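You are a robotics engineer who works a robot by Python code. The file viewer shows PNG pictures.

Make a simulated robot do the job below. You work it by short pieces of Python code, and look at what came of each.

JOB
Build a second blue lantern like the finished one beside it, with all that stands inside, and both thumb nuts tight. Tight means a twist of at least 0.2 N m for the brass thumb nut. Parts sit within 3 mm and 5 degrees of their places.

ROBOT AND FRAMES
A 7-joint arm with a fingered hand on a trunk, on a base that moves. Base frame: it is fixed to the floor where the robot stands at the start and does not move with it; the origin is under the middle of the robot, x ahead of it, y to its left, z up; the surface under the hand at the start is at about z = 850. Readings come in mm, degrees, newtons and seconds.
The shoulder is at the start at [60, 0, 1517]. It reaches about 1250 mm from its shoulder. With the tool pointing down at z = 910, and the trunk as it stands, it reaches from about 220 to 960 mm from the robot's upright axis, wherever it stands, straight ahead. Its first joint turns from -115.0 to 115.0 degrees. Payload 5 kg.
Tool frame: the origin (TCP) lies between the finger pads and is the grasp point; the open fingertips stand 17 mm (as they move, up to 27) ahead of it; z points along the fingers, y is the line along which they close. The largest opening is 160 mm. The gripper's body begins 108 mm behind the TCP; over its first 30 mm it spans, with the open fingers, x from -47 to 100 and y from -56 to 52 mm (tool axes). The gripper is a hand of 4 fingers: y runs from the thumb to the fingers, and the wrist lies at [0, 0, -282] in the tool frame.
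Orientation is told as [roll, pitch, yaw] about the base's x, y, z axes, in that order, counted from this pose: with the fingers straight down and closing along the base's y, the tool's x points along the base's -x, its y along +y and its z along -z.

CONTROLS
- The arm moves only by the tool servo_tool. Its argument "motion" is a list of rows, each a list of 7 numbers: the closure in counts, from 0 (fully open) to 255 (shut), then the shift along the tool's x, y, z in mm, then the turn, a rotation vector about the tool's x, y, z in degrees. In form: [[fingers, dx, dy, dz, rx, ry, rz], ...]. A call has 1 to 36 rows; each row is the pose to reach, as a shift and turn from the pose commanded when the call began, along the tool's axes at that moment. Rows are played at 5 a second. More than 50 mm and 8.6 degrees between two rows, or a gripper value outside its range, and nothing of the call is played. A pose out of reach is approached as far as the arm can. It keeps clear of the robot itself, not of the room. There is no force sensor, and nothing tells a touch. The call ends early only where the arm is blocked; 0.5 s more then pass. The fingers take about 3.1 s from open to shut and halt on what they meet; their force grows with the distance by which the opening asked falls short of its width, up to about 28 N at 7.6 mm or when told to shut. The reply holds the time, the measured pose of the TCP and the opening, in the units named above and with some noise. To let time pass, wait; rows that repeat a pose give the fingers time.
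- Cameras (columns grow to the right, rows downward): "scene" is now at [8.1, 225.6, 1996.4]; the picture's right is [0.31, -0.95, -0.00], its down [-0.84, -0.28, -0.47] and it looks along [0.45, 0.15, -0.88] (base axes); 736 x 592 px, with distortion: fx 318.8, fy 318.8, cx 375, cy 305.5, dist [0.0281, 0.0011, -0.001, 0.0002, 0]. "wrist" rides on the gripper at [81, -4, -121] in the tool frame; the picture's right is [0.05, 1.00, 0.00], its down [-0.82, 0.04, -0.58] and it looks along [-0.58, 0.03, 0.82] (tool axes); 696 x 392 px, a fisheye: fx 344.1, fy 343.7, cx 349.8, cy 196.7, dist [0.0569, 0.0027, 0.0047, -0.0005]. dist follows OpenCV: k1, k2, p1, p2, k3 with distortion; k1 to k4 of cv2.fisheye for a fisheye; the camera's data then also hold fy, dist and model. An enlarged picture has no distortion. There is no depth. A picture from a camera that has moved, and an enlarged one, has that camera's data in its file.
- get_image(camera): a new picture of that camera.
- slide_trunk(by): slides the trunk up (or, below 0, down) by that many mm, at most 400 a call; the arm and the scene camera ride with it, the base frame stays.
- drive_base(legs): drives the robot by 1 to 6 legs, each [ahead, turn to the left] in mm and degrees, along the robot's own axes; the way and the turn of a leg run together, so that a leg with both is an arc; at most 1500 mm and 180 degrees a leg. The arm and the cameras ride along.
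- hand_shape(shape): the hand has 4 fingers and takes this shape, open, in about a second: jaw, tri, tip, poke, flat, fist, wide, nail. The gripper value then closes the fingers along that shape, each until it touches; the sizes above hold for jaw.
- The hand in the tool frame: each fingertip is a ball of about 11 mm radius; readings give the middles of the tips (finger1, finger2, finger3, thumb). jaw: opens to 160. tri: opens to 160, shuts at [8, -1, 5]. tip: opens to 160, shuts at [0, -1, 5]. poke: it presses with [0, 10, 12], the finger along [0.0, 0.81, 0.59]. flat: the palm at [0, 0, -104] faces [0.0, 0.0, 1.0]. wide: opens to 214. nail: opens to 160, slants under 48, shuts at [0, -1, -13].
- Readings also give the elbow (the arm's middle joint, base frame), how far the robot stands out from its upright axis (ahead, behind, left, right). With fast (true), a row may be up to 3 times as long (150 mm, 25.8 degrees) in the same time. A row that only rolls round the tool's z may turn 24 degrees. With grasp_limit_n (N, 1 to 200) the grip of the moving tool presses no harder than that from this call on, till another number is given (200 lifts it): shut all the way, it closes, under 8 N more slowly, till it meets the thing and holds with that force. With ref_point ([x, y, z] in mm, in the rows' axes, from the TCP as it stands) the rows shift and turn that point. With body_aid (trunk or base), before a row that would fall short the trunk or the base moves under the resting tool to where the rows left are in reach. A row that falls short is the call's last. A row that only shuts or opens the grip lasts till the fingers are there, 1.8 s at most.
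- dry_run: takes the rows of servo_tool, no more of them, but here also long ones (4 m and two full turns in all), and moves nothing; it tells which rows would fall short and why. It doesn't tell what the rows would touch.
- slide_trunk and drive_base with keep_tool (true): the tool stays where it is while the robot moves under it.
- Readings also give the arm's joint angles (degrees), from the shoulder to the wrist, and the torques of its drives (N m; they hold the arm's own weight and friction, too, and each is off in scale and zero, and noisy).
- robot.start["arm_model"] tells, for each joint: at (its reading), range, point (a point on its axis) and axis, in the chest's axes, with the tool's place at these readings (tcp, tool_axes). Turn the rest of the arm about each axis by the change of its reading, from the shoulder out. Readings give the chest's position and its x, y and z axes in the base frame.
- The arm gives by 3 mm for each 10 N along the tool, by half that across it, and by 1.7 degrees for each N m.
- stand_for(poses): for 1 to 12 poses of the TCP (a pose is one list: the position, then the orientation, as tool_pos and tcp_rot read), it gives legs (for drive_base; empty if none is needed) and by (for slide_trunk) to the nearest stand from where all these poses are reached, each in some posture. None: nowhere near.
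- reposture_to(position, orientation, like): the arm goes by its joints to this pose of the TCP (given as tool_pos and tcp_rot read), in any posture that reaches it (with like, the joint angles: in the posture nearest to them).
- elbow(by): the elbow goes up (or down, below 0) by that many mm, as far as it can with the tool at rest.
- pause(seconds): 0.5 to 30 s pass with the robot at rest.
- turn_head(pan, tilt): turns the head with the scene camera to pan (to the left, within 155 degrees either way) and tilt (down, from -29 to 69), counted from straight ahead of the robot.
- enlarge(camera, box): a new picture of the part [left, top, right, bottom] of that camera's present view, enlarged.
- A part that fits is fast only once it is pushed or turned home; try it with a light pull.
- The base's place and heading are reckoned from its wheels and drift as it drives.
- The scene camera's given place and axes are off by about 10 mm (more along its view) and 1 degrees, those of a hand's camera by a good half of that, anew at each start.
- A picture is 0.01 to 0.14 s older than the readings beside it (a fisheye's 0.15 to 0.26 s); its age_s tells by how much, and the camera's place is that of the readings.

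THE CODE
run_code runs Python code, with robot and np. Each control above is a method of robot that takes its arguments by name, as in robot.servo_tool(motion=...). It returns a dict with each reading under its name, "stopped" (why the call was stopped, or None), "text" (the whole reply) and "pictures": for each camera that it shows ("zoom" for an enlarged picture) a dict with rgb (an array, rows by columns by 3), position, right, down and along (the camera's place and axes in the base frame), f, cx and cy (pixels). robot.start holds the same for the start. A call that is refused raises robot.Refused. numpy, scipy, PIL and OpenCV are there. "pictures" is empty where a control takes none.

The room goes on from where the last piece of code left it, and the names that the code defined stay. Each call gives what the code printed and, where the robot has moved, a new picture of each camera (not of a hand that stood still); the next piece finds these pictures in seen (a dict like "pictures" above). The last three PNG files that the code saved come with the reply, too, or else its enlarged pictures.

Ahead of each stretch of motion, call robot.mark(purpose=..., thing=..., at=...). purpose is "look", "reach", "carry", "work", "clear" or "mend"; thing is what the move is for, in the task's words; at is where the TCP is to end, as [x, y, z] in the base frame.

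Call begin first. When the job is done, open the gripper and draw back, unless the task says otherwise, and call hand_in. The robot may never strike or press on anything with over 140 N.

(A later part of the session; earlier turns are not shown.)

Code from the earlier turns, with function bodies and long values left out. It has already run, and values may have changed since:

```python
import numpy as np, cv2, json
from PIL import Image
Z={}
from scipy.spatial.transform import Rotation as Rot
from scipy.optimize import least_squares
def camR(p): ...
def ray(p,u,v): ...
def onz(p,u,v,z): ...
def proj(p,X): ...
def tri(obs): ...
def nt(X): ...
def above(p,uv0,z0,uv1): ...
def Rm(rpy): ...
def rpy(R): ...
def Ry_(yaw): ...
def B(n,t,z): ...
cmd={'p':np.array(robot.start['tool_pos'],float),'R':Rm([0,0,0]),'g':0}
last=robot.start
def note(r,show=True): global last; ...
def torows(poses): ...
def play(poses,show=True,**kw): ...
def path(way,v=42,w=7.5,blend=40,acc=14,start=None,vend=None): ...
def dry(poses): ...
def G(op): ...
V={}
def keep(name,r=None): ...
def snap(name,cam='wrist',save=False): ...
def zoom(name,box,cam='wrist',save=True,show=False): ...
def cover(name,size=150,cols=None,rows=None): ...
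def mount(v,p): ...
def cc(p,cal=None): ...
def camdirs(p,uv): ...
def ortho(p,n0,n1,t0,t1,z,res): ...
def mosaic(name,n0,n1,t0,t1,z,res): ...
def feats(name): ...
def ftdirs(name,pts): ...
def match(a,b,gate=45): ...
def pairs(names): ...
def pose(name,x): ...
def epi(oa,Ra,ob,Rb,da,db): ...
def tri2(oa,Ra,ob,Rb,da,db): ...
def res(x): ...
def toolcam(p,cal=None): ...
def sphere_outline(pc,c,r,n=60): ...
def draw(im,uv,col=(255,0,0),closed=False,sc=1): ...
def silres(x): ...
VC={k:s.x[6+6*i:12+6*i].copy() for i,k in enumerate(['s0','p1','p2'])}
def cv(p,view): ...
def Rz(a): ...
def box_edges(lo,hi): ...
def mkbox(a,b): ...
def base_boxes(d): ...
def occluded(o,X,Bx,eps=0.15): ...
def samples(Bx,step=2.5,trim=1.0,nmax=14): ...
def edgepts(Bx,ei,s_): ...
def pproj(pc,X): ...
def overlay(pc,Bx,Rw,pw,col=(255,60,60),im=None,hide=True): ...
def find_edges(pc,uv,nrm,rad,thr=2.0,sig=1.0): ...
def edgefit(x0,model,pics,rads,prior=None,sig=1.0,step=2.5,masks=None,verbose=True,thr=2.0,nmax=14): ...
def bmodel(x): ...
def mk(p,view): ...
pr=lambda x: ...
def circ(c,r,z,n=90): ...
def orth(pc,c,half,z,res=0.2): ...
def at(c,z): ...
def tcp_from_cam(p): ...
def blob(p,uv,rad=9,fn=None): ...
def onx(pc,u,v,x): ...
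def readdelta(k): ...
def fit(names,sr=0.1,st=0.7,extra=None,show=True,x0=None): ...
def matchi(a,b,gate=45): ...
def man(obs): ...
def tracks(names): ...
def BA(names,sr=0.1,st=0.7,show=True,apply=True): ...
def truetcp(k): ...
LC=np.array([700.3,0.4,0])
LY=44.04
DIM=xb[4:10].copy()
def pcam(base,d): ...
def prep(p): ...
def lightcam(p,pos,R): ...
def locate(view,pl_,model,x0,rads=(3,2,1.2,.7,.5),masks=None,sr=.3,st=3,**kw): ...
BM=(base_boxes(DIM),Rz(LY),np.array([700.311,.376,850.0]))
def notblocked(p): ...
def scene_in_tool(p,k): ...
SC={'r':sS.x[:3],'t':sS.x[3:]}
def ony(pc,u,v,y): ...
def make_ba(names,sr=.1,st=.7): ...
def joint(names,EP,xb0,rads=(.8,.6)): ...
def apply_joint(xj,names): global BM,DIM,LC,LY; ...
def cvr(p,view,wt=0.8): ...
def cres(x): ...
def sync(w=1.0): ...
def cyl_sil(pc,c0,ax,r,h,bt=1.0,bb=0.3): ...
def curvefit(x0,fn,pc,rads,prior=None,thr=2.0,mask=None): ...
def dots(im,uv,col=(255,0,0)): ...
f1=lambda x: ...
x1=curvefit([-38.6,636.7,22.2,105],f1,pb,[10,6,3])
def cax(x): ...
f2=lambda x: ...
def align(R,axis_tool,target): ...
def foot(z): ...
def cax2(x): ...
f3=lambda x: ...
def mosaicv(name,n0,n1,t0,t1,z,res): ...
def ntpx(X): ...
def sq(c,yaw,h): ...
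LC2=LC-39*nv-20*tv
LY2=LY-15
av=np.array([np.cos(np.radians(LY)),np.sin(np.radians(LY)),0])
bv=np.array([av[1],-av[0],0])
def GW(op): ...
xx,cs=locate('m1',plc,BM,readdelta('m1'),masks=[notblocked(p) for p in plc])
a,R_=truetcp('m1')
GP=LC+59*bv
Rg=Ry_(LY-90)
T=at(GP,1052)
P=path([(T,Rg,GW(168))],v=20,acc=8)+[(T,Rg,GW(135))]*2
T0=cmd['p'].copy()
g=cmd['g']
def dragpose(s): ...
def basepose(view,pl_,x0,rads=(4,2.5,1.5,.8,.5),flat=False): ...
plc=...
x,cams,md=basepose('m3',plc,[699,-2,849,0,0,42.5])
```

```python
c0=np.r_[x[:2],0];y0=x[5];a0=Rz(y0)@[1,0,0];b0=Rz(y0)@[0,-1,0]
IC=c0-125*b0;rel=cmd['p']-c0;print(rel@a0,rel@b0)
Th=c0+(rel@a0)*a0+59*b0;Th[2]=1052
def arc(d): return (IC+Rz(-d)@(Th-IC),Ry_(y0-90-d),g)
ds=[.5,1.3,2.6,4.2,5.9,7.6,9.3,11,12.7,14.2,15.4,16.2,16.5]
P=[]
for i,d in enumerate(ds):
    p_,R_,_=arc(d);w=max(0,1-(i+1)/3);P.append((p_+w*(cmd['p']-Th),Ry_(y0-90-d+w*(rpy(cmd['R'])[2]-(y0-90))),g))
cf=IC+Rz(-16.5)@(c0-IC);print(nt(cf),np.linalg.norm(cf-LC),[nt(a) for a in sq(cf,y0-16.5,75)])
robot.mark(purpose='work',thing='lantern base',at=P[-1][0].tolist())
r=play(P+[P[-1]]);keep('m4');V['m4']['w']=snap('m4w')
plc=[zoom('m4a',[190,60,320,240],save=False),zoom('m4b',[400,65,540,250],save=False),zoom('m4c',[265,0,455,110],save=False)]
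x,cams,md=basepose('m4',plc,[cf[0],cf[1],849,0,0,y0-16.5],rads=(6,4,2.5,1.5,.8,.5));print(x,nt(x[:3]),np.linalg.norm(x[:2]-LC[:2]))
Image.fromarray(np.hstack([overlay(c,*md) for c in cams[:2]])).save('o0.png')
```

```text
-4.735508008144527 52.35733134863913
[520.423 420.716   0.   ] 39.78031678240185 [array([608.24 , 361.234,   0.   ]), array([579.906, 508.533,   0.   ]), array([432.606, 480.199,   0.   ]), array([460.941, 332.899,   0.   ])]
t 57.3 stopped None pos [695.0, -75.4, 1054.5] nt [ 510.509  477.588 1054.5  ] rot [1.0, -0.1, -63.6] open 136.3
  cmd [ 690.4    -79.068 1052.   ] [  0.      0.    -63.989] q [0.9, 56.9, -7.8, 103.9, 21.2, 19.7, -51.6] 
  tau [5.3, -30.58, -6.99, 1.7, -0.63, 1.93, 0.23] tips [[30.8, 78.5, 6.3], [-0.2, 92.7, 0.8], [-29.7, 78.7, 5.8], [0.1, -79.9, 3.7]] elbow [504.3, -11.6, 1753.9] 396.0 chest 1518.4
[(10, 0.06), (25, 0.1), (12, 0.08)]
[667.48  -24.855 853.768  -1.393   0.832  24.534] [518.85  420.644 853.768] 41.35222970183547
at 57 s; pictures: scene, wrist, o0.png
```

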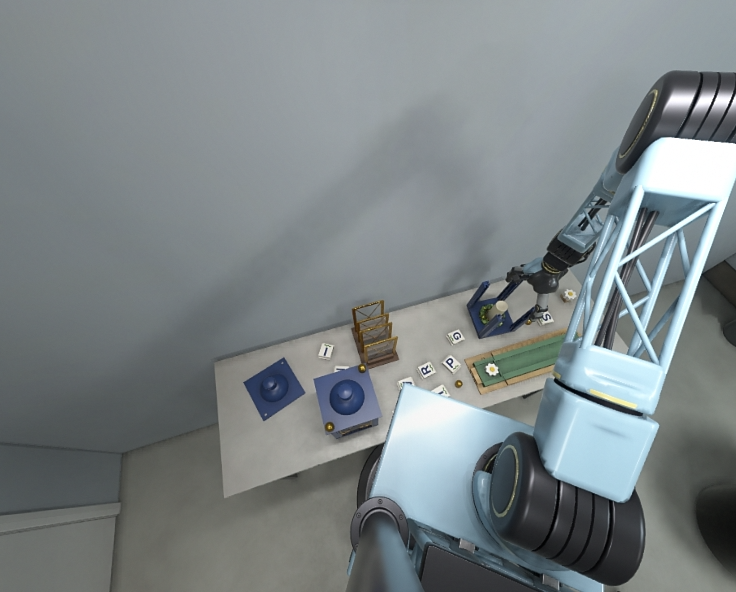

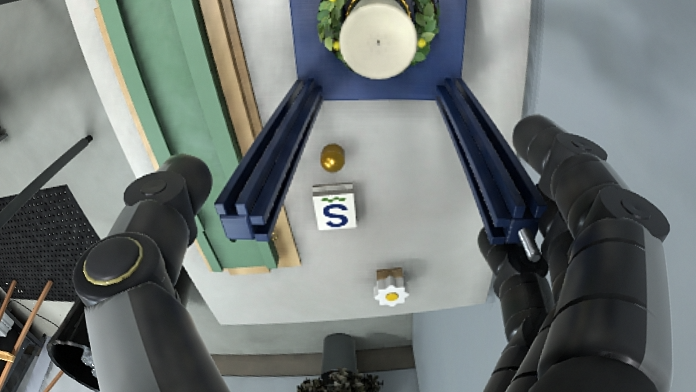

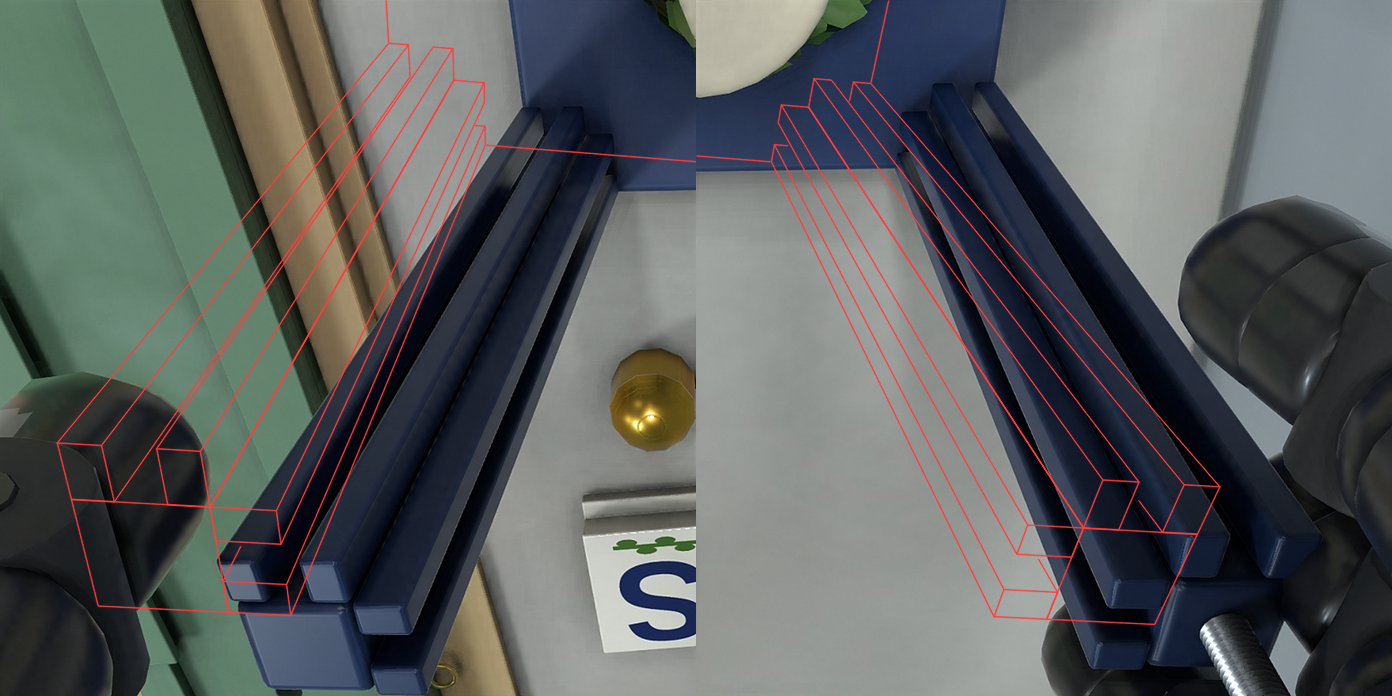

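```python
def initbase(obs,x0):
    f=lambda x:np.concatenate([proj(c,Rot.from_euler('xyz',x[3:6],degrees=True).as_matrix()@np.array(q)+x[:3])[0]-uv for c,uv,q in obs])
    s=least_squares(f,x0);print(s.fun.round(1));return s.x
A_,c_,fl_,ft_,zb_,H_=DIM;F_=A_-c_-fl_
ca,cb=cams[0],cams[1]
obs=[(ca,(219,563),(-A_,-F_,H_)),(ca,(262,692),(-A_,-A_,H_)),(ca,(524,108),(-A_,-F_,zb_)),(ca,(618,190),(-F_,-A_,zb_)),(ca,(410,606),(-F_,-A_+c_,H_)),
     (cb,(1320-696,534),(A_,-F_,H_)),(cb,(1092-696,669),(F_,-A_,H_)),(cb,(995-696,82),(A_,-F_,zb_)),(cb,(896-696,169),(F_,-A_,zb_))]
x=initbase(obs,[680,-15,849,0,0,28]);print(x)
x,cams,md=basepose('m4',plc,x,rads=(2,1.5,.8,.5));print(x,nt(x[:3]),np.linalg.norm(x[:2]-LC[:2]))
Image.fromarray(np.hstack([overlay(c,*md) for c in cams[:2]])).save('o0.png')
print([(md[1]@np.array([a*A_,b*A_,0])+md[2])[2].round(1) for a,b in((1,1),(1,-1),(-1,-1),(-1,1))])
zoom('m4s',[450,240,580,355],'scene');
```

```text
[ 0.3 -2.8  4.2  0.3 -1.1 -1.   0.9  2.3 -4.1  1.8  1.9  1.8 -1.4 -1.3
 -0.7 -1.  -0.9  0.1]
[691.951 -18.735 855.427  -0.092  -5.056  32.205]
[(115, 0.07), (131, 0.12), (107, 0.11)]
[691.806 -18.73  855.214  -0.05   -5.006  32.171] [541.98  430.352 855.214] 20.908947443922816
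[np.float64(861.7), np.float64(861.8), np.float64(848.8), np.float64(848.6)]
at 57 s; pictures: o0.png, m4s.png
```

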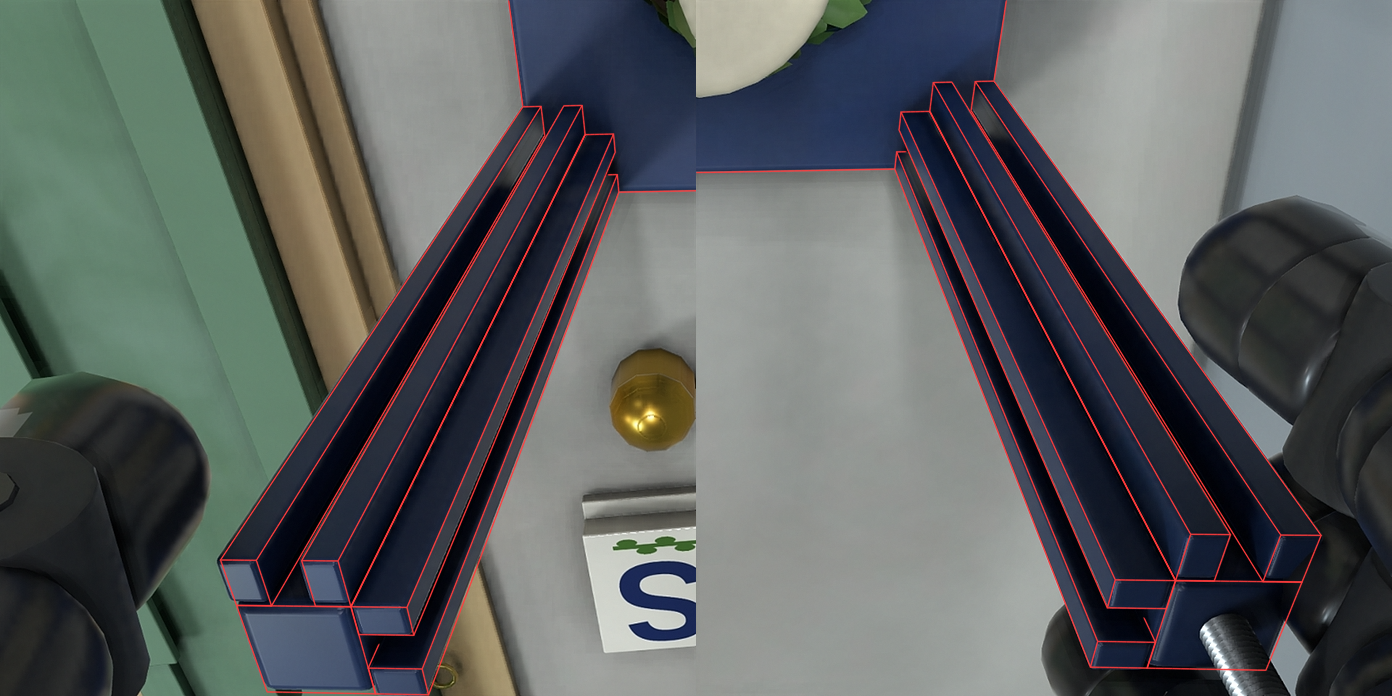

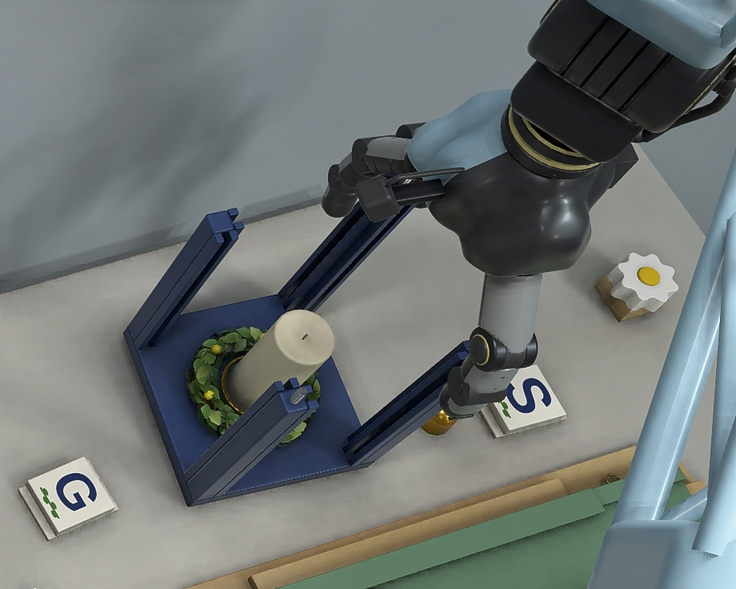

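```python
y0=x[5];a0=Rz(y0)@[1,0,0];b0=Rz(y0)@[0,-1,0]
edge=md[1]@np.array([-A_,0,0])+md[2];cflat=edge+A_*a0;cflat[2]=0;print(cflat,nt(cflat))
Tf=at(cflat+57*b0+1*a0,1048);Rf=Ry_(y0-90);print(Tf-cmd['p'],(Tf-cmd['p'])@a0,(Tf-cmd['p'])@b0)
robot.mark(purpose='mend',thing='lantern base',at=Tf.tolist())
P=path([(Tf,Rf,g)],v=4,w=1,acc=2)
print(len(P))
r=play(P+[P[-1]]);keep('m5');V['m5']['w']=snap('m5w')
plc=[zoom('m5a',[190,60,320,240],save=False),zoom('m5b',[400,65,540,250],save=False),zoom('m5c',[265,0,455,110],save=False)]
x,cams,md=basepose('m5',plc,[cflat[0],cflat[1],849,0,0,y0],rads=(4,2.5,1.5,.8,.5));print(x,nt(x[:3]),np.linalg.norm(x[:2]-LC[:2]))
Image.fromarray(np.hstack([overlay(c,*md) for c in cams[:2]])).save('o0.png')
```

```text
[692.046 -18.579   0.   ] [542.264 430.376   0.   ]
[32.842 12.773 -4.   ] 34.601021350465395 6.674553072527619
10
t 60.0 stopped None pos [724.4, -59.7, 1050.8] nt [ 543.446  482.686 1050.8  ] rot [0.1, 0.3, -59.2] open 130.4
  cmd [ 723.242  -66.295 1048.   ] [  0.      0.    -57.829] q [-1.0, 59.1, -8.5, 98.6, 19.0, 23.8, -51.6] 
  tau [7.69, -35.61, -11.64, -4.62, -1.84, -0.51, -0.46] tips [[30.8, 78.5, 6.3], [0.0, 70.5, 8.2], [-29.7, 78.7, 5.8], [0.6, -73.5, 6.1]] elbow [508.4, 1.3, 1736.0] 407.0 chest 1518.3
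[(50, 0.08), (36, 0.14), (46, 0.12)]
[687.429 -17.71  851.256   1.152   0.196  33.841] [539.093 426.908 851.256] 22.17951684435331
at 60 s; pictures: scene, wrist, o0.png
```

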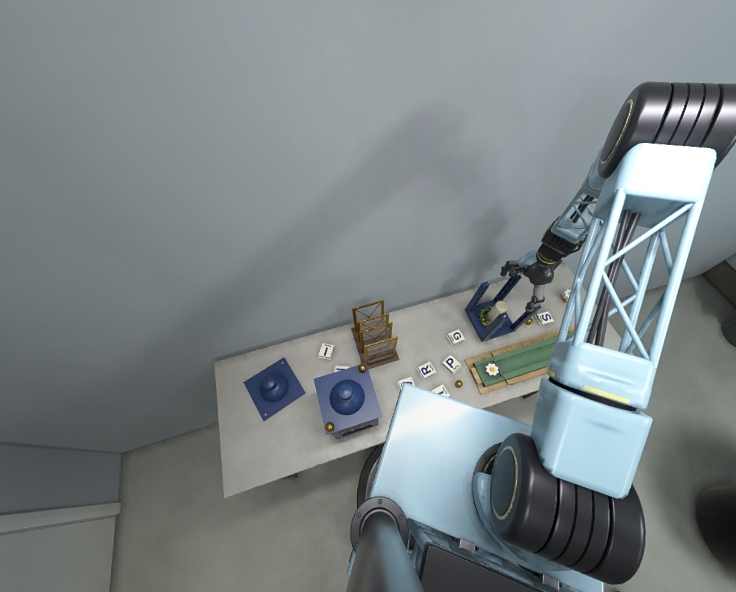

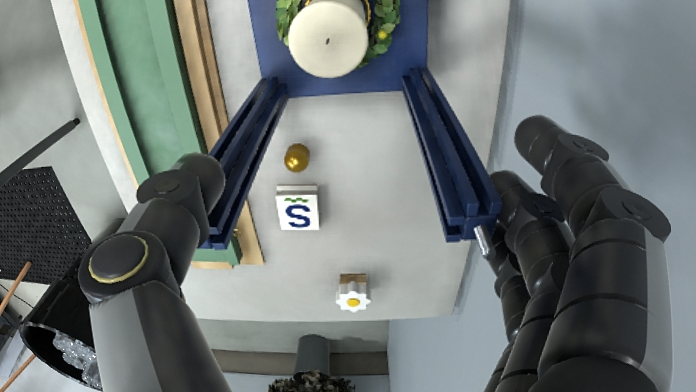

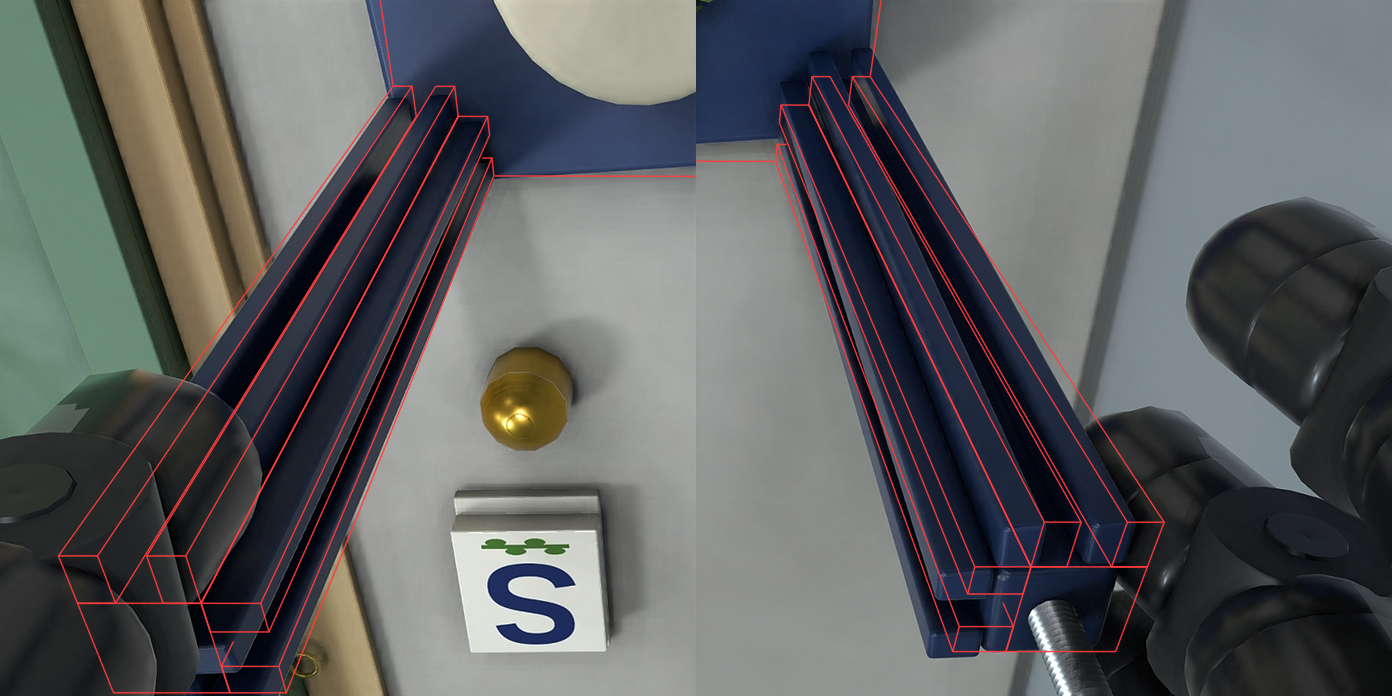

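```python
ca,cb=cams[0],cams[1]
obs=[(ca,(388,98),(-A_,-F_,zb_)),(ca,(494,178),(-F_,-A_,zb_)),
     (cb,(1133-696,523),(A_,-F_,H_)),(cb,(930-696,658),(F_,-A_,H_)),(cb,(871-696,47),(A_,-F_,zb_)),(cb,(779-696,139),(F_,-A_,zb_)),(cb,(940-696,574),(F_,-A_+c_,H_)),(ca,(222,646),(-F_,-A_+c_,H_))]
x=initbase(obs,[690,-15,849,0,0,32]);print(x)
x,cams,md=basepose('m5',plc,x,rads=(2,1.5,.8,.5));print(x,nt(x[:3]),np.linalg.norm(x[:2]-LC[:2]))
Image.fromarray(np.hstack([overlay(c,*md) for c in cams[:2]])).save('o0.png')
print([(md[1]@np.array([a*A_,b*A_,0])+md[2])[2].round(1) for a,b in((1,1),(1,-1),(-1,-1),(-1,1))])
pT=np.array(last['tool_pos']);RT=Rm(last['tcp_rot'])
print('tips in base frame of lantern',[md[1].T@(pT+RT@np.array(t_)-md[2]) for t_ in last['fingertips']])
zoom('m5s',[450,240,580,355],'scene');
```

```text
[-0.6 -0.9 -0.1  1.5  2.2 -1.3 -2.9  1.1  0.1 -0.8  0.1  0.4 -0.4  0.6
  1.1 -0.4]
[681.227 -17.87  855.647   2.595  -1.388  38.135]
[(66, 0.08), (141, 0.05), (115, 0.07)]
[681.209 -18.233 854.715   2.747  -1.217  38.177] [533.805 423.592 854.715] 26.62448056990157
[np.float64(859.9), np.float64(852.7), np.float64(849.6), np.float64(856.7)]
tips in base frame of lantern [array([ 94.158, -29.737, 189.77 ]), array([ 82.232, -59.298, 189.364]), array([ 86.592, -89.678, 192.991]), array([-60.432, -40.011, 193.326])]
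at 60 s; pictures: o0.png, m5s.png
```

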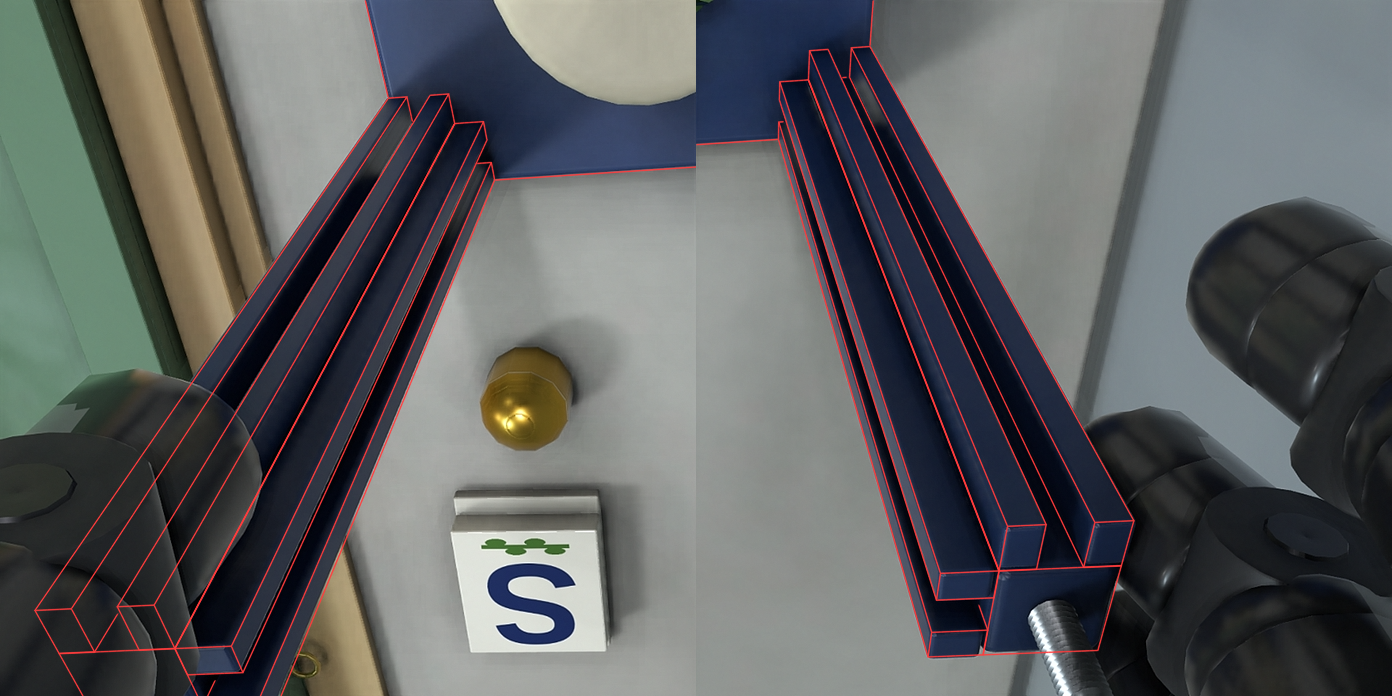

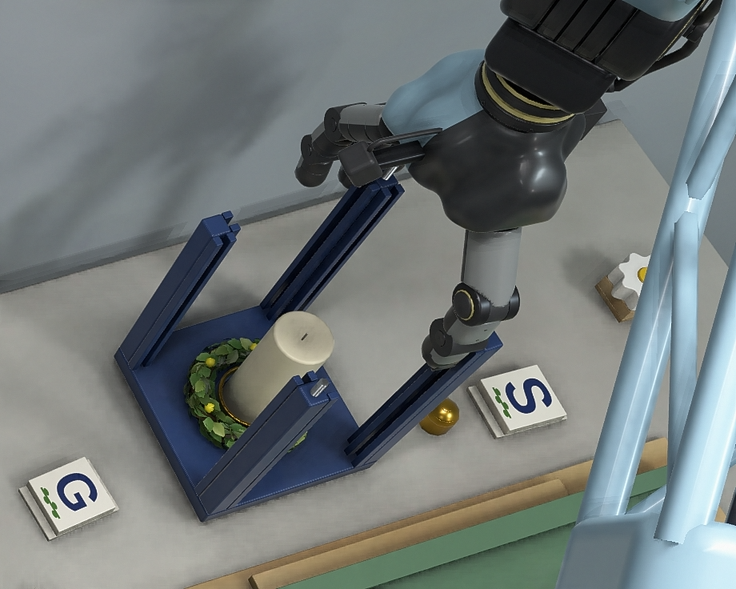

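```python
y0=x[5];a0=Rz(y0)@[1,0,0];b0=Rz(y0)@[0,-1,0]
corner=md[1]@np.array([-A_,-A_,0])+md[2];cflat=corner+A_*a0-A_*b0;cflat[2]=849;print(cflat,nt(cflat))
rel=md[1].T@(pT-md[2]);Tf=cflat+Rz(y0)@rel-1.5*b0;Rf=Ry_(-58.5);print(Tf,(Tf-cmd['p'])@a0,(Tf-cmd['p'])@b0)
robot.mark(purpose='mend',thing='lantern base',at=Tf.tolist())
P=path([(Tf,Rf,g)],v=3,w=1,acc=2)
P+=[(Tf,Rf,gg) for gg in np.linspace(g,GW(168),5)[1:]]
print(len(P))
r=play(P+[P[-1]]);keep('m6');V['m6']['w']=snap('m6w')
plc=[zoom('m6a',[190,60,320,240],save=False),zoom('m6b',[400,55,540,250],save=False),zoom('m6c',[255,0,445,110],save=False)]
x,cams,md=basepose('m6',plc,[cflat[0],cflat[1],849,0,0,y0],rads=(4,2.5,1.5,.8,.5));print(x,nt(x[:3]),np.linalg.norm(x[:2]-LC[:2]))
Image.fromarray(np.hstack([overlay(c,*md) for c in cams[:2]])).save('o0.png')
```

```text
[681.229 -18.108 849.   ] [533.896 423.505 849.   ]
[ 720.92   -48.391 1047.481] 9.241059795220774 -15.509150511630857
11
t 64.1 stopped None pos [720.0, -48.6, 1048.2] nt [ 546.593  471.167 1048.2  ] rot [-0.1, 0.2, -58.4] open 166.6
  cmd [ 720.92   -48.391 1047.481] [  0.    0.  -58.5] q [-2.1, 59.1, -8.4, 99.1, 18.7, 23.4, -51.1] 
  tau [0.14, -38.71, -2.57, -7.66, 0.27, -0.09, 0.1] tips [[30.5, 93.6, 2.9], [-0.5, 95.4, 4.3], [-29.9, 94.9, 4.8], [-0.3, -96.6, 2.2]] elbow [511.5, 10.7, 1734.5] 415.0 chest 1518.6
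[(108, 0.06), (127, 0.06), (127, 0.06)]
[680.038 -17.926 848.996   0.021   0.045  38.351] [533.053 422.644 848.996] 27.265094240865874
at 64 s; pictures: scene, wrist, o0.png
```

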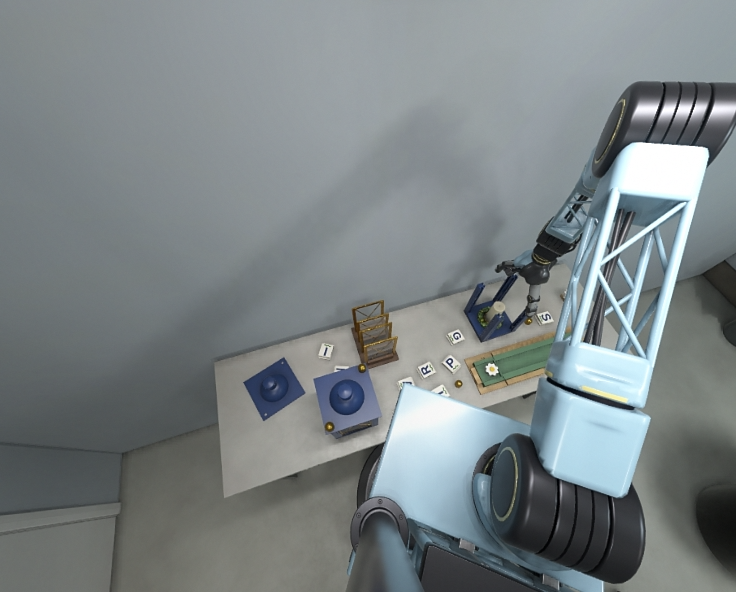

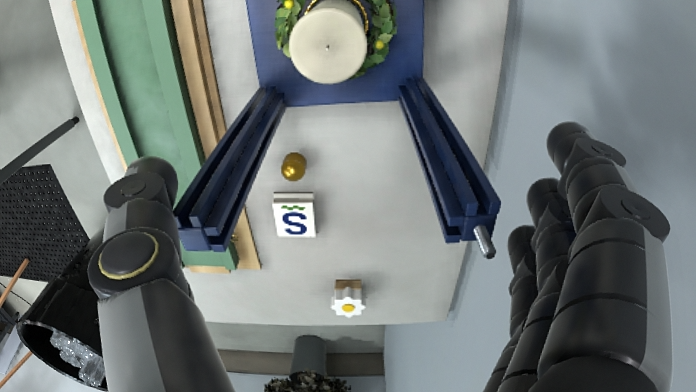

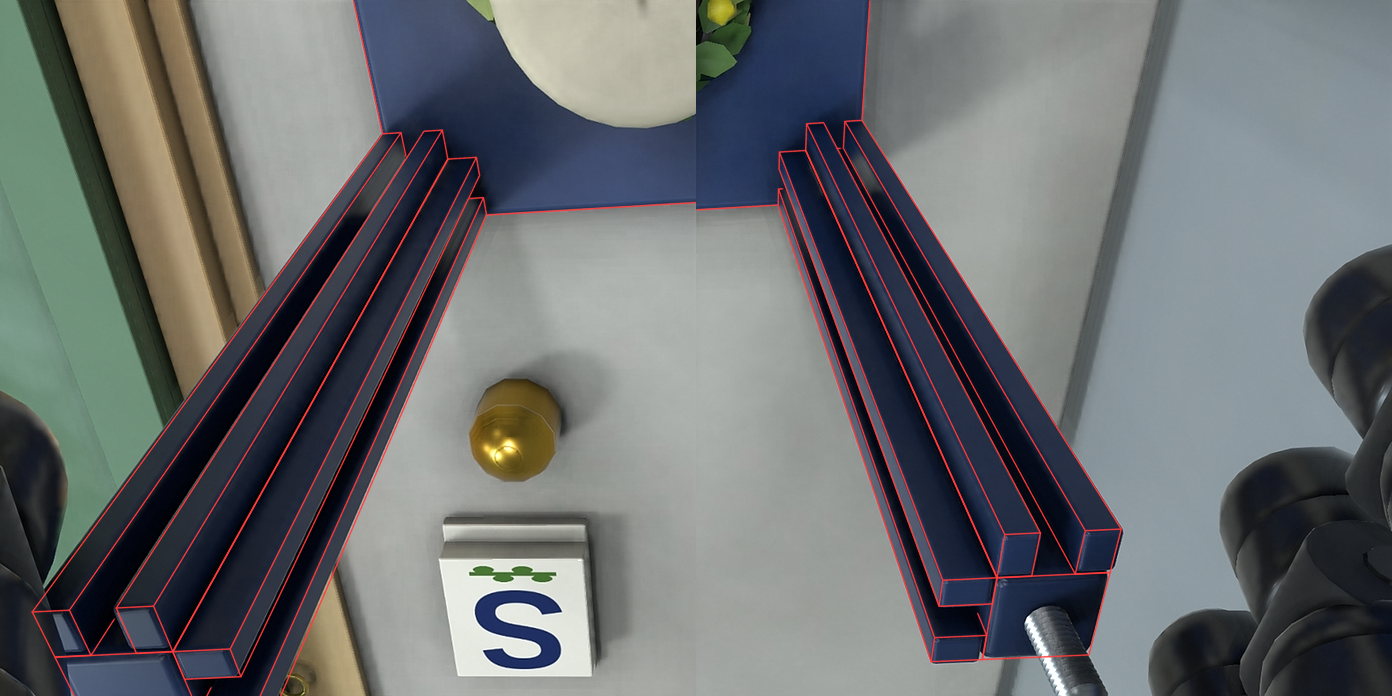

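```python
def setbase(x):
    global BM,LC,LY,av,bv
    LC=np.r_[x[:2],0];LY=x[5];BM=(BM[0],Rz(LY),np.r_[x[:2],849.0]);av=Rz(LY)@[1,0,0];bv=Rz(LY)@[0,-1,0]
setbase(x)
pw_=cvr(zoom('m6w1',[265,0,410,100]),'m6');pw2=cvr(zoom('m6w2',[340,270,480,392]),'m6');pn=cvr(zoom('m6n',[268,140,320,192]),'m6')
```

```text
at 64 s; pictures: m6w1.png, m6w2.png, m6n.png
```

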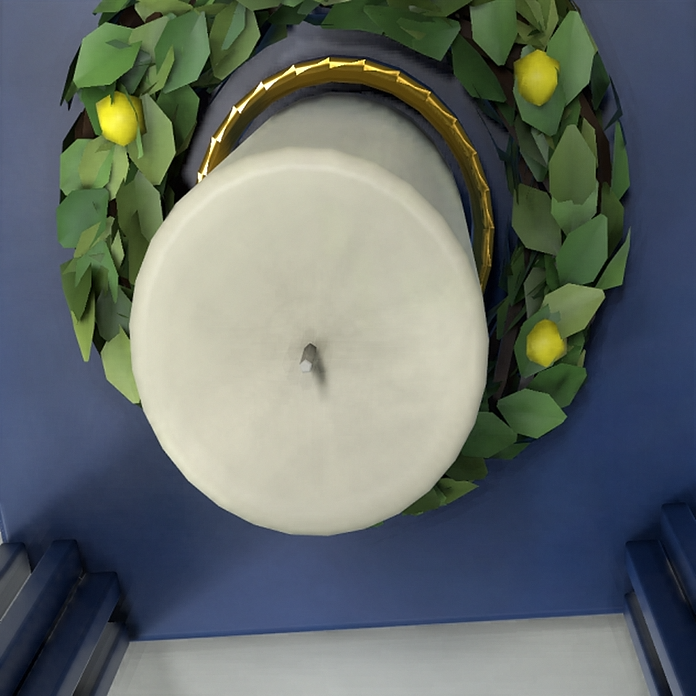

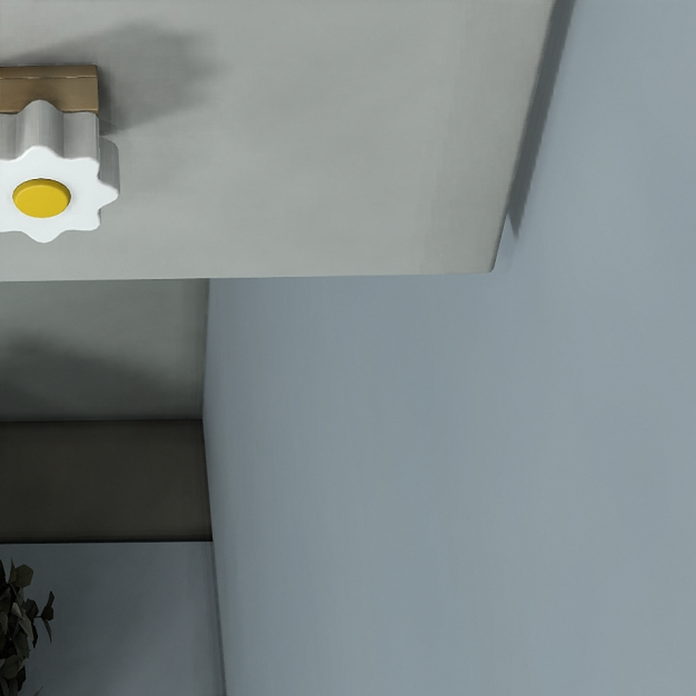

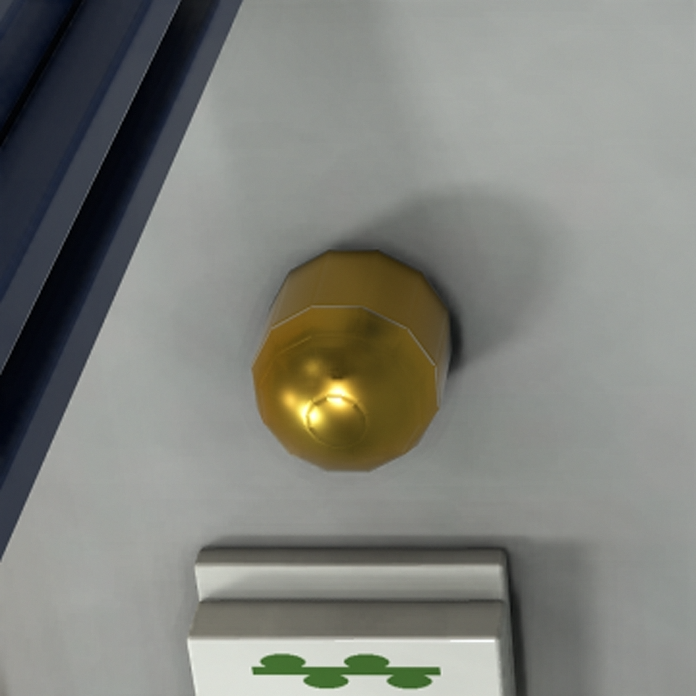

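```python
Bw=np.array([onz(pw_,*q,883) for q in[(118,119),(536,78),(546,343)]])
sF=least_squares(lambda c:np.linalg.norm(Bw[:,:2]-c,axis=1)-39.6,LC[:2]);d=np.r_[sF.x,0]-LC;print('wreath off a,b',d@av,d@bv,sF.fun)
f3=lambda x:cyl_sil(pw_,x[:3],cax2(x),x1[2],x1[3])
x4=curvefit([LC[0],LC[1],864.5,0,0],f3,pw_,[12,8,5,3],prior=lambda x:np.r_[x[2]-864.5,x[3:]*100]*3);print('candle',(x4[:3]-LC)@av,(x4[:3]-LC)@bv,x4[2],np.degrees(x4[3:]))
print('floor line',[nt(onz(pw2,*q,0)) for q in[(209.5,282),(206,350),(202.5,418)]],'table corner',nt(onz(pw2,492,271,849)),nt(onz(pw2,555,2,849)))
print('shadow tip',tri([(pw2,517,240),(cv(Z['p1_75_196'],'p1'),*proj(cv(Z['p1_75_196'],'p1'),B(697,880,840))[0])]))
# nut: 12-gon prism
bot=[(291,269),(331,251),(377,251),(418,268),(446,300)];top=[(253,369),(271,332),(307,308),(358,306),(404,325),(436,362)]
def nres(x):
    out=[]
    for pts,z,k0 in((bot,849.0,0),(top,849+x[3],-1)):
        for i,q in enumerate(pts):
            a=np.radians(x[4]-30*(i+k0));out+=list(onz(pn,*q,z)[:2]-x[:2]-x[2]*np.array([np.cos(a),np.sin(a)]))
    return np.array(out)
best=min((least_squares(nres,[724,-164,12,16,a]) for a in range(0,360,30)),key=lambda s:s.cost);print(best.x,nt(np.r_[best.x[:2],0]),best.fun.round(1))
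o,d=ray(pn,336,421);s_=((best.x[:2]-o[:2])@d[:2])/(d[:2]@d[:2]);print('top',o+s_*d);N1=best.x.copy()
```

```text
wreath off a,b -0.003220308208858641 -1.0986334268957512 [ 0.241 -0.003  0.242]
n 61 med px 0.22
candle -0.32604292420776976 0.8862652604543549 865.0582375157684 [ 0.006 -0.018]
floor line [array([ 694.839, 2172.274,    0.   ]), array([ 694.284, 2332.712,    0.   ]), array([ 693.674, 2508.922,    0.   ])] table corner [688.621 871.208 849.   ] [688.978 732.458 849.   ]
shadow tip (array([1103.992, -289.728,  822.863]), array([2.208, 2.208]))
[ 724.995 -164.25   -12.625   16.563   -7.601] [481.148 566.65    0.   ] [-0.2  0.4  0.5  0.   0.5 -0.3  0.  -0.2 -0.3  0.2 -0.1 -0.1 -0.  -0.1
 -0.4 -0.2 -0.1  0.  -0.1  0.2  0.2  0.2]
top [ 724.748 -164.324  874.641]
at 64 s; pictures: none, as the robot has not moved
```

```python
robot.mark(purpose='clear',thing='lantern base',at=at(cmd['p'],1105).tolist())
r=play(path([(at(cmd['p'],1105),cmd['R'],cmd['g'])],v=30),show=False)
r=robot.hand_shape(shape='jaw');cmd['g']=0
RK=Ry_(-53.1)
P=path([(B(535,380,1122),RK,G(120)),(B(515,0,1122),RK,G(50)),(B(511,-50,1085),RK,G(40),25)],blend=[40,40],v=44)
print(len(P));dry(P)
robot.mark(purpose='reach',thing='first pane',at=B(511,-50,1030).tolist())
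r=play(P+[P[-1]]);keep('a1');V['a1']['w']=snap('a1w');zoom('a1a',[250,0,560,310]);zoom('a1s',[335,270,435,375],'scene');
```

```text
16
every row is in reach
fingertips at the last pose, as now bent (base frame): [[433.0, 425.0, 1080.0], [451.0, 401.0, 1080.0], [469.0, 377.0, 1080.0], [304.0, 290.0, 1082.0]]
t 70.1 stopped None pos [378.6, 347.3, 1084.8] nt [ 511.287  -50.411 1084.8  ] rot [0.1, -0.2, -53.0] open 39.5
  cmd [ 378.618  346.799 1085.   ] [  0.    0.  -53.1] q [-50.5, 47.4, -3.3, 128.9, 32.0, 4.4, -20.6] 
  tau [0.02, -30.67, -0.92, -3.07, 0.18, -0.18, 0.02] tips [[29.7, 30.2, 6.2], [-0.1, 29.9, 6.7], [-29.3, 30.9, 6.1], [0.2, -30.5, 4.0]] elbow [314.3, 306.6, 1824.0] 435.0 chest 1518.1
at 70 s; pictures: scene, wrist, a1a.png, a1s.png
```

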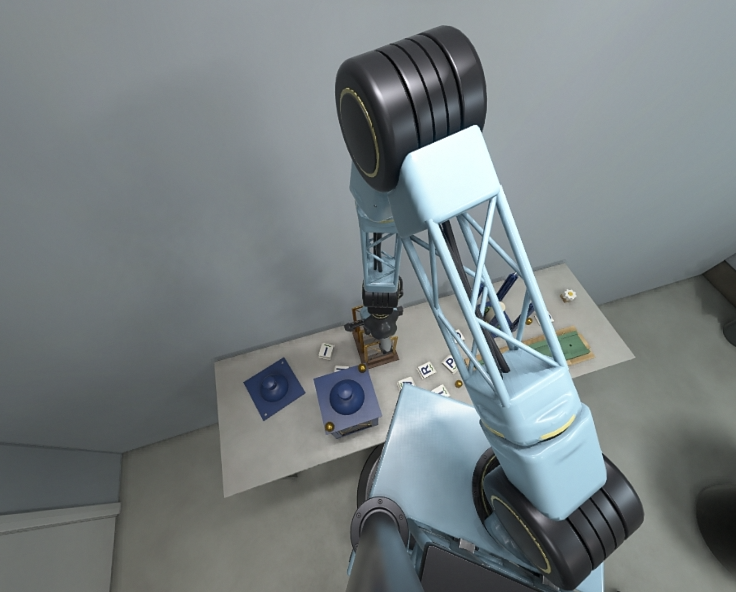

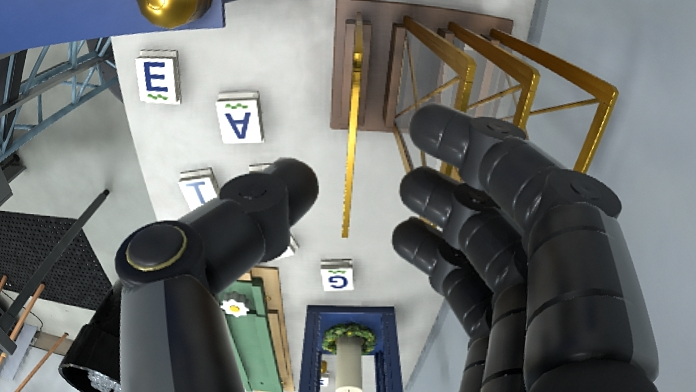

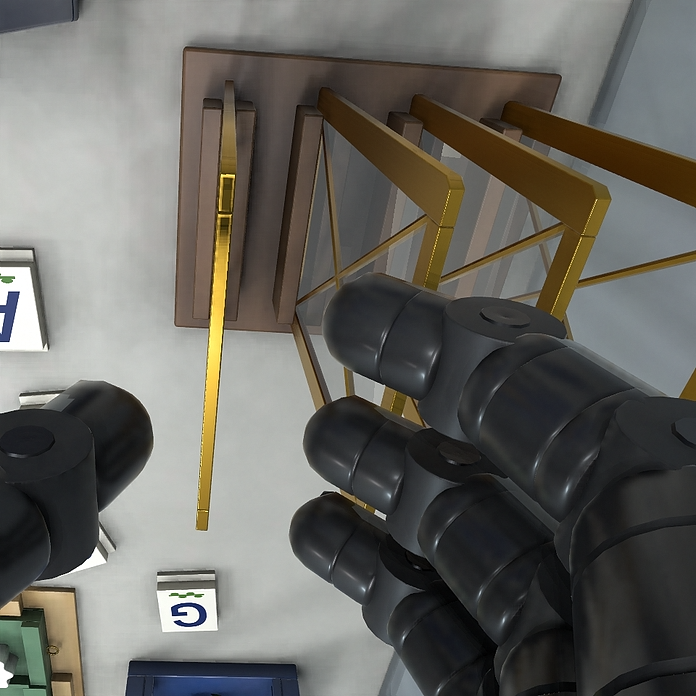

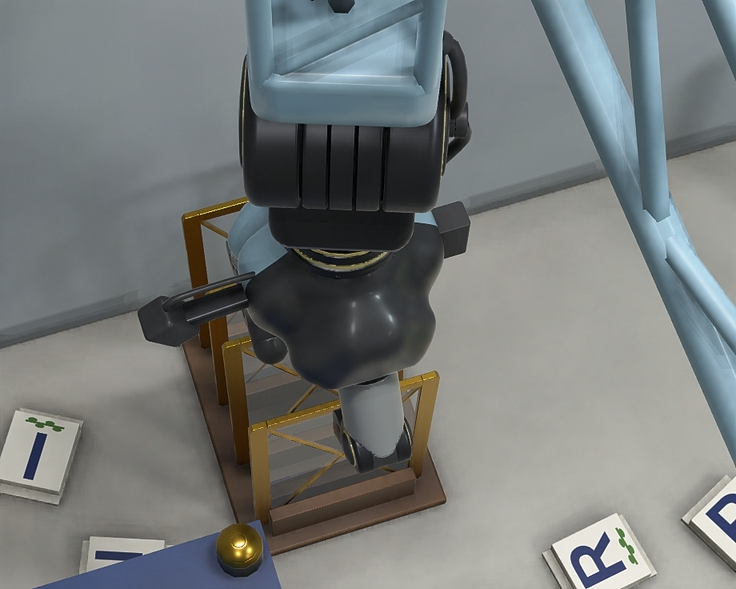

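```python
pa1=cvr(prep(Z['a1a']),'a1');pp2=cv(prep(Z['p2c']),'p2');pb3=cc(prep(Z['b3']),SC)
pa2=cvr(prep(zoom('a1b',[325,0,385,130],save=False)),'a1');pa3=cvr(prep(zoom('a1c',[315,170,385,250],save=False)),'a1');pa4=cvr(prep(zoom('a1d',[470,20,640,190],save=False)),'a1')
tr=tri([(pa1,202,530),(pp2,340,356),(pb3,455,315)]);tl=tri([(pa1,228,174),(pb3,218,383)]);print(nt(tr[0]),tr[1],nt(tl[0]),tl[1])
bl=tri([(pa1,230,81),(pb3,228,503)]);br=tri([(pp2,204,89),(pb3,433,449)]);print(nt(bl[0]),bl[1],nt(br[0]),br[1])
def pane_boxes(W,T,H,s=10.,r=9.):
    # frame: x along width, y thickness, z up from bottom centre
    return [mkbox([-W/2,-T/2,0],[-W/2+s,T/2,H]),mkbox([W/2-s,-T/2,0],[W/2,T/2,H]),mkbox([-W/2+s,-T/2,H-r],[W/2-s,T/2,H])]
def pR(yaw,lean,tip=0): return Rz(yaw)@Rot.from_euler('xy',[lean,tip],degrees=True).as_matrix()
def gold(p):
    def f(uv,X):
        g=prep(p)['_g1'];out=np.zeros(len(uv),bool);H_,W_=g[0].shape
        for du,dv in((0,0),(5,0),(-5,0),(0,5),(0,-5)):
            u=np.clip(uv[:,0]+du,0,W_-1).astype(int);v=np.clip(uv[:,1]+dv,0,H_-1).astype(int)
            out|=(g[0][v,u]>1.9*g[2][v,u])&(g[0][v,u]>55)
        return out
    return f
pm=lambda x:(pane_boxes(*x[5:10]),pR(x[3],x[4]),B(x[0],x[1],x[2]))
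pcs=[pa1,pa2,pa3,pp2,pb3]
xp=edgefit([515,-50,856,-53.1,1.3,117,4,186,10,9],pm,[(lambda x,c=c:c) for c in pcs],[2.5,1.5,1,.7],masks=[gold(c) for c in pcs],nmax=25);print(xp)
Image.fromarray(np.hstack([overlay(c,*pm(xp)) for c in(pa2,pa3)])).save('o0.png');Image.fromarray(overlay(pp2,*pm(xp))).save('o1.png');Image.fromarray(overlay(pb3,*pm(xp))).save('o2.png')
```

```text
[ 508.196   10.652 1045.787] [0.739 0.624 0.859] [ 509.106 -102.289 1046.335] [0.409 0.409]
[ 514.337 -102.91   859.622] [0.135 0.135] [509.531  10.279 860.86 ] [0.393 0.393]
[(133, 0.13), (69, 0.08), (66, 0.17), (71, 0.07), (101, 0.05)]
[514.09  -49.399 854.652 -53.216   1.541 117.5     3.772 187.952  10.849
   0.078]
at 70 s; pictures: o0.png, o1.png, o2.png
```

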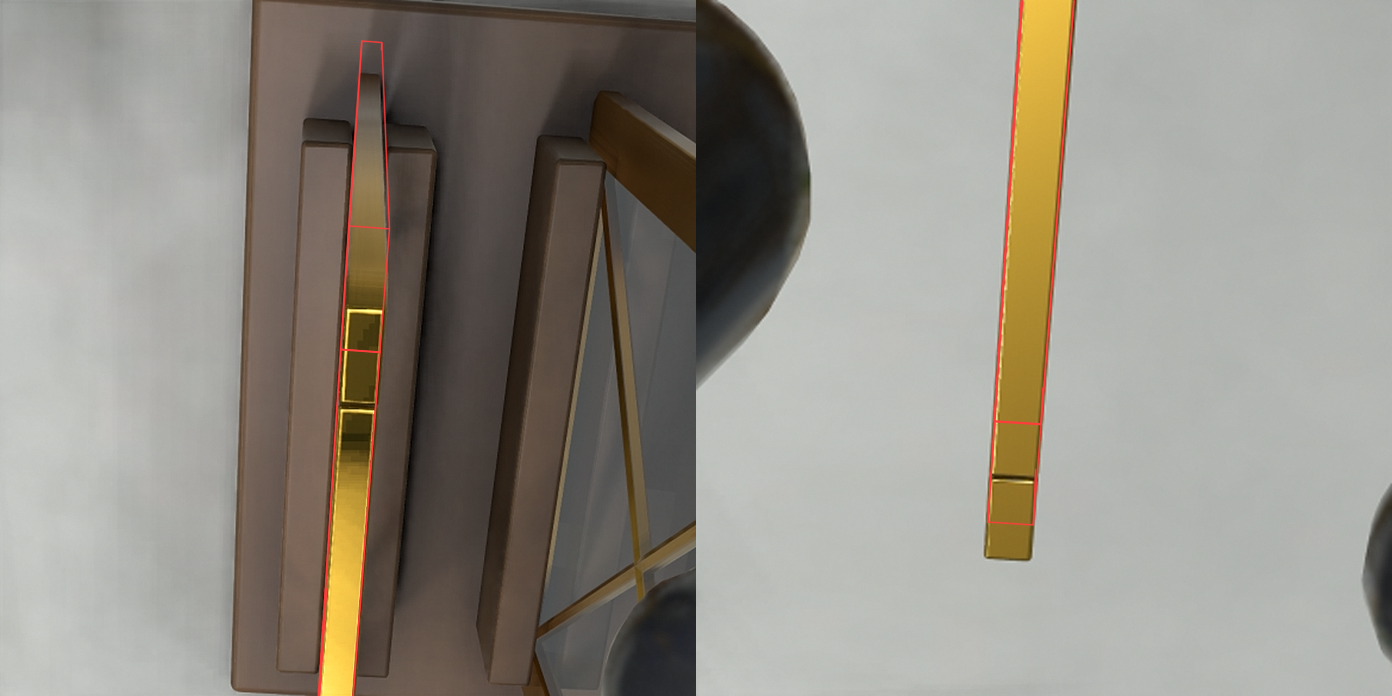

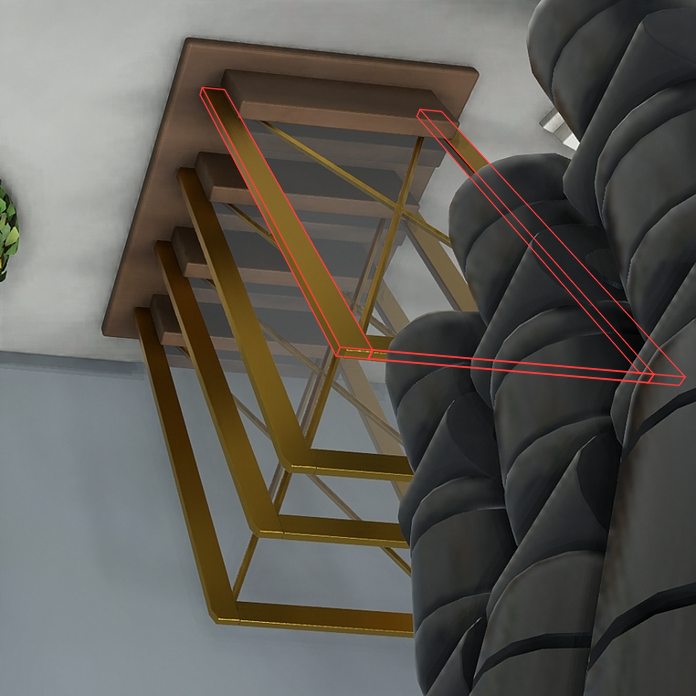

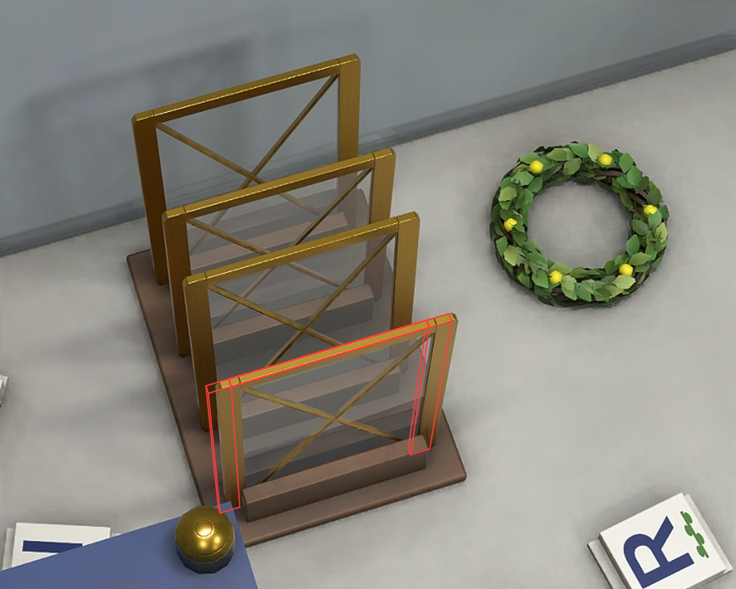

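```python
xp=edgefit([514,-46,857.5,-53.1,1.5,113.5,3.9,188.5,10,9],pm,[(lambda x,c=c:c) for c in pcs],[1.5,1,.7],masks=[gold(c) for c in pcs],nmax=25,prior=lambda x:np.r_[(x[9]-9)/.5,(x[8]-10)/.3]);print(xp)
Image.fromarray(np.hstack([overlay(c,*pm(xp)) for c in(pa2,pa3)])).save('o0.png')
PD=xp[5:10].copy();XP=[xp[:5]]
im2=overlay(pp2,*pm(xp));im4=pa4['rgb'].copy();im1=pa1['rgb'].copy()
for n0,ln in((558,-1.5),(602,1.5),(646,-1.5)):
    pm2=lambda x:pm(np.r_[x,PD]);pcs2=[pa1,pa4,pp2,pb3]
    xq=edgefit([n0,-46,xp[2],-53.1,ln],pm2,[(lambda x,c=c:c) for c in pcs2],[3,2,1,.7],masks=[gold(c) for c in pcs2],nmax=25,prior=lambda x:np.r_[(x[2]-xp[2])/.3,(x[3]+53.1)/.3]);XP.append(xq)
    im2=overlay(pp2,*pm2(xq),im=im2);im4=overlay(pa4,*pm2(xq),im=im4);im1=overlay(pa1,*pm2(xq),im=im1)
for xq in XP: _,R_,p_=pm(np.r_[xq,PD]);print(xq,'top',nt(p_+R_@[0,0,PD[2]]))
Image.fromarray(np.hstack([im2,im4])).save('o1.png');Image.fromarray(im1).save('o2.png')
```

```text
[(145, 0.11), (68, 0.24), (72, 0.07), (6, 0.08), (66, 0.24)]
[514.302 -46.207 854.353 -53.388   1.593 114.946   3.867 192.127  10.391
   9.001]
[(57, 0.07), (6, 0.54), (78, 0.09), (126, 0.16)]
[(82, 0.08), (56, 0.1), (65, 0.18), (114, 0.17)]
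[(30, 0.14), (77, 0.18), (81, 0.25), (118, 0.18)]
[514.302 -46.207 854.353 -53.388   1.593] top [ 508.961  -46.234 1046.405]
[557.168 -46.549 853.731 -53.52   -1.503] top [ 562.206  -46.512 1045.792]
[601.782 -46.031 853.989 -53.933   1.128] top [ 597.999  -46.086 1046.079]
[646.052 -45.934 854.236 -53.478  -1.829] top [ 652.184  -45.893 1046.264]
at 70 s; pictures: o0.png, o1.png, o2.png
```

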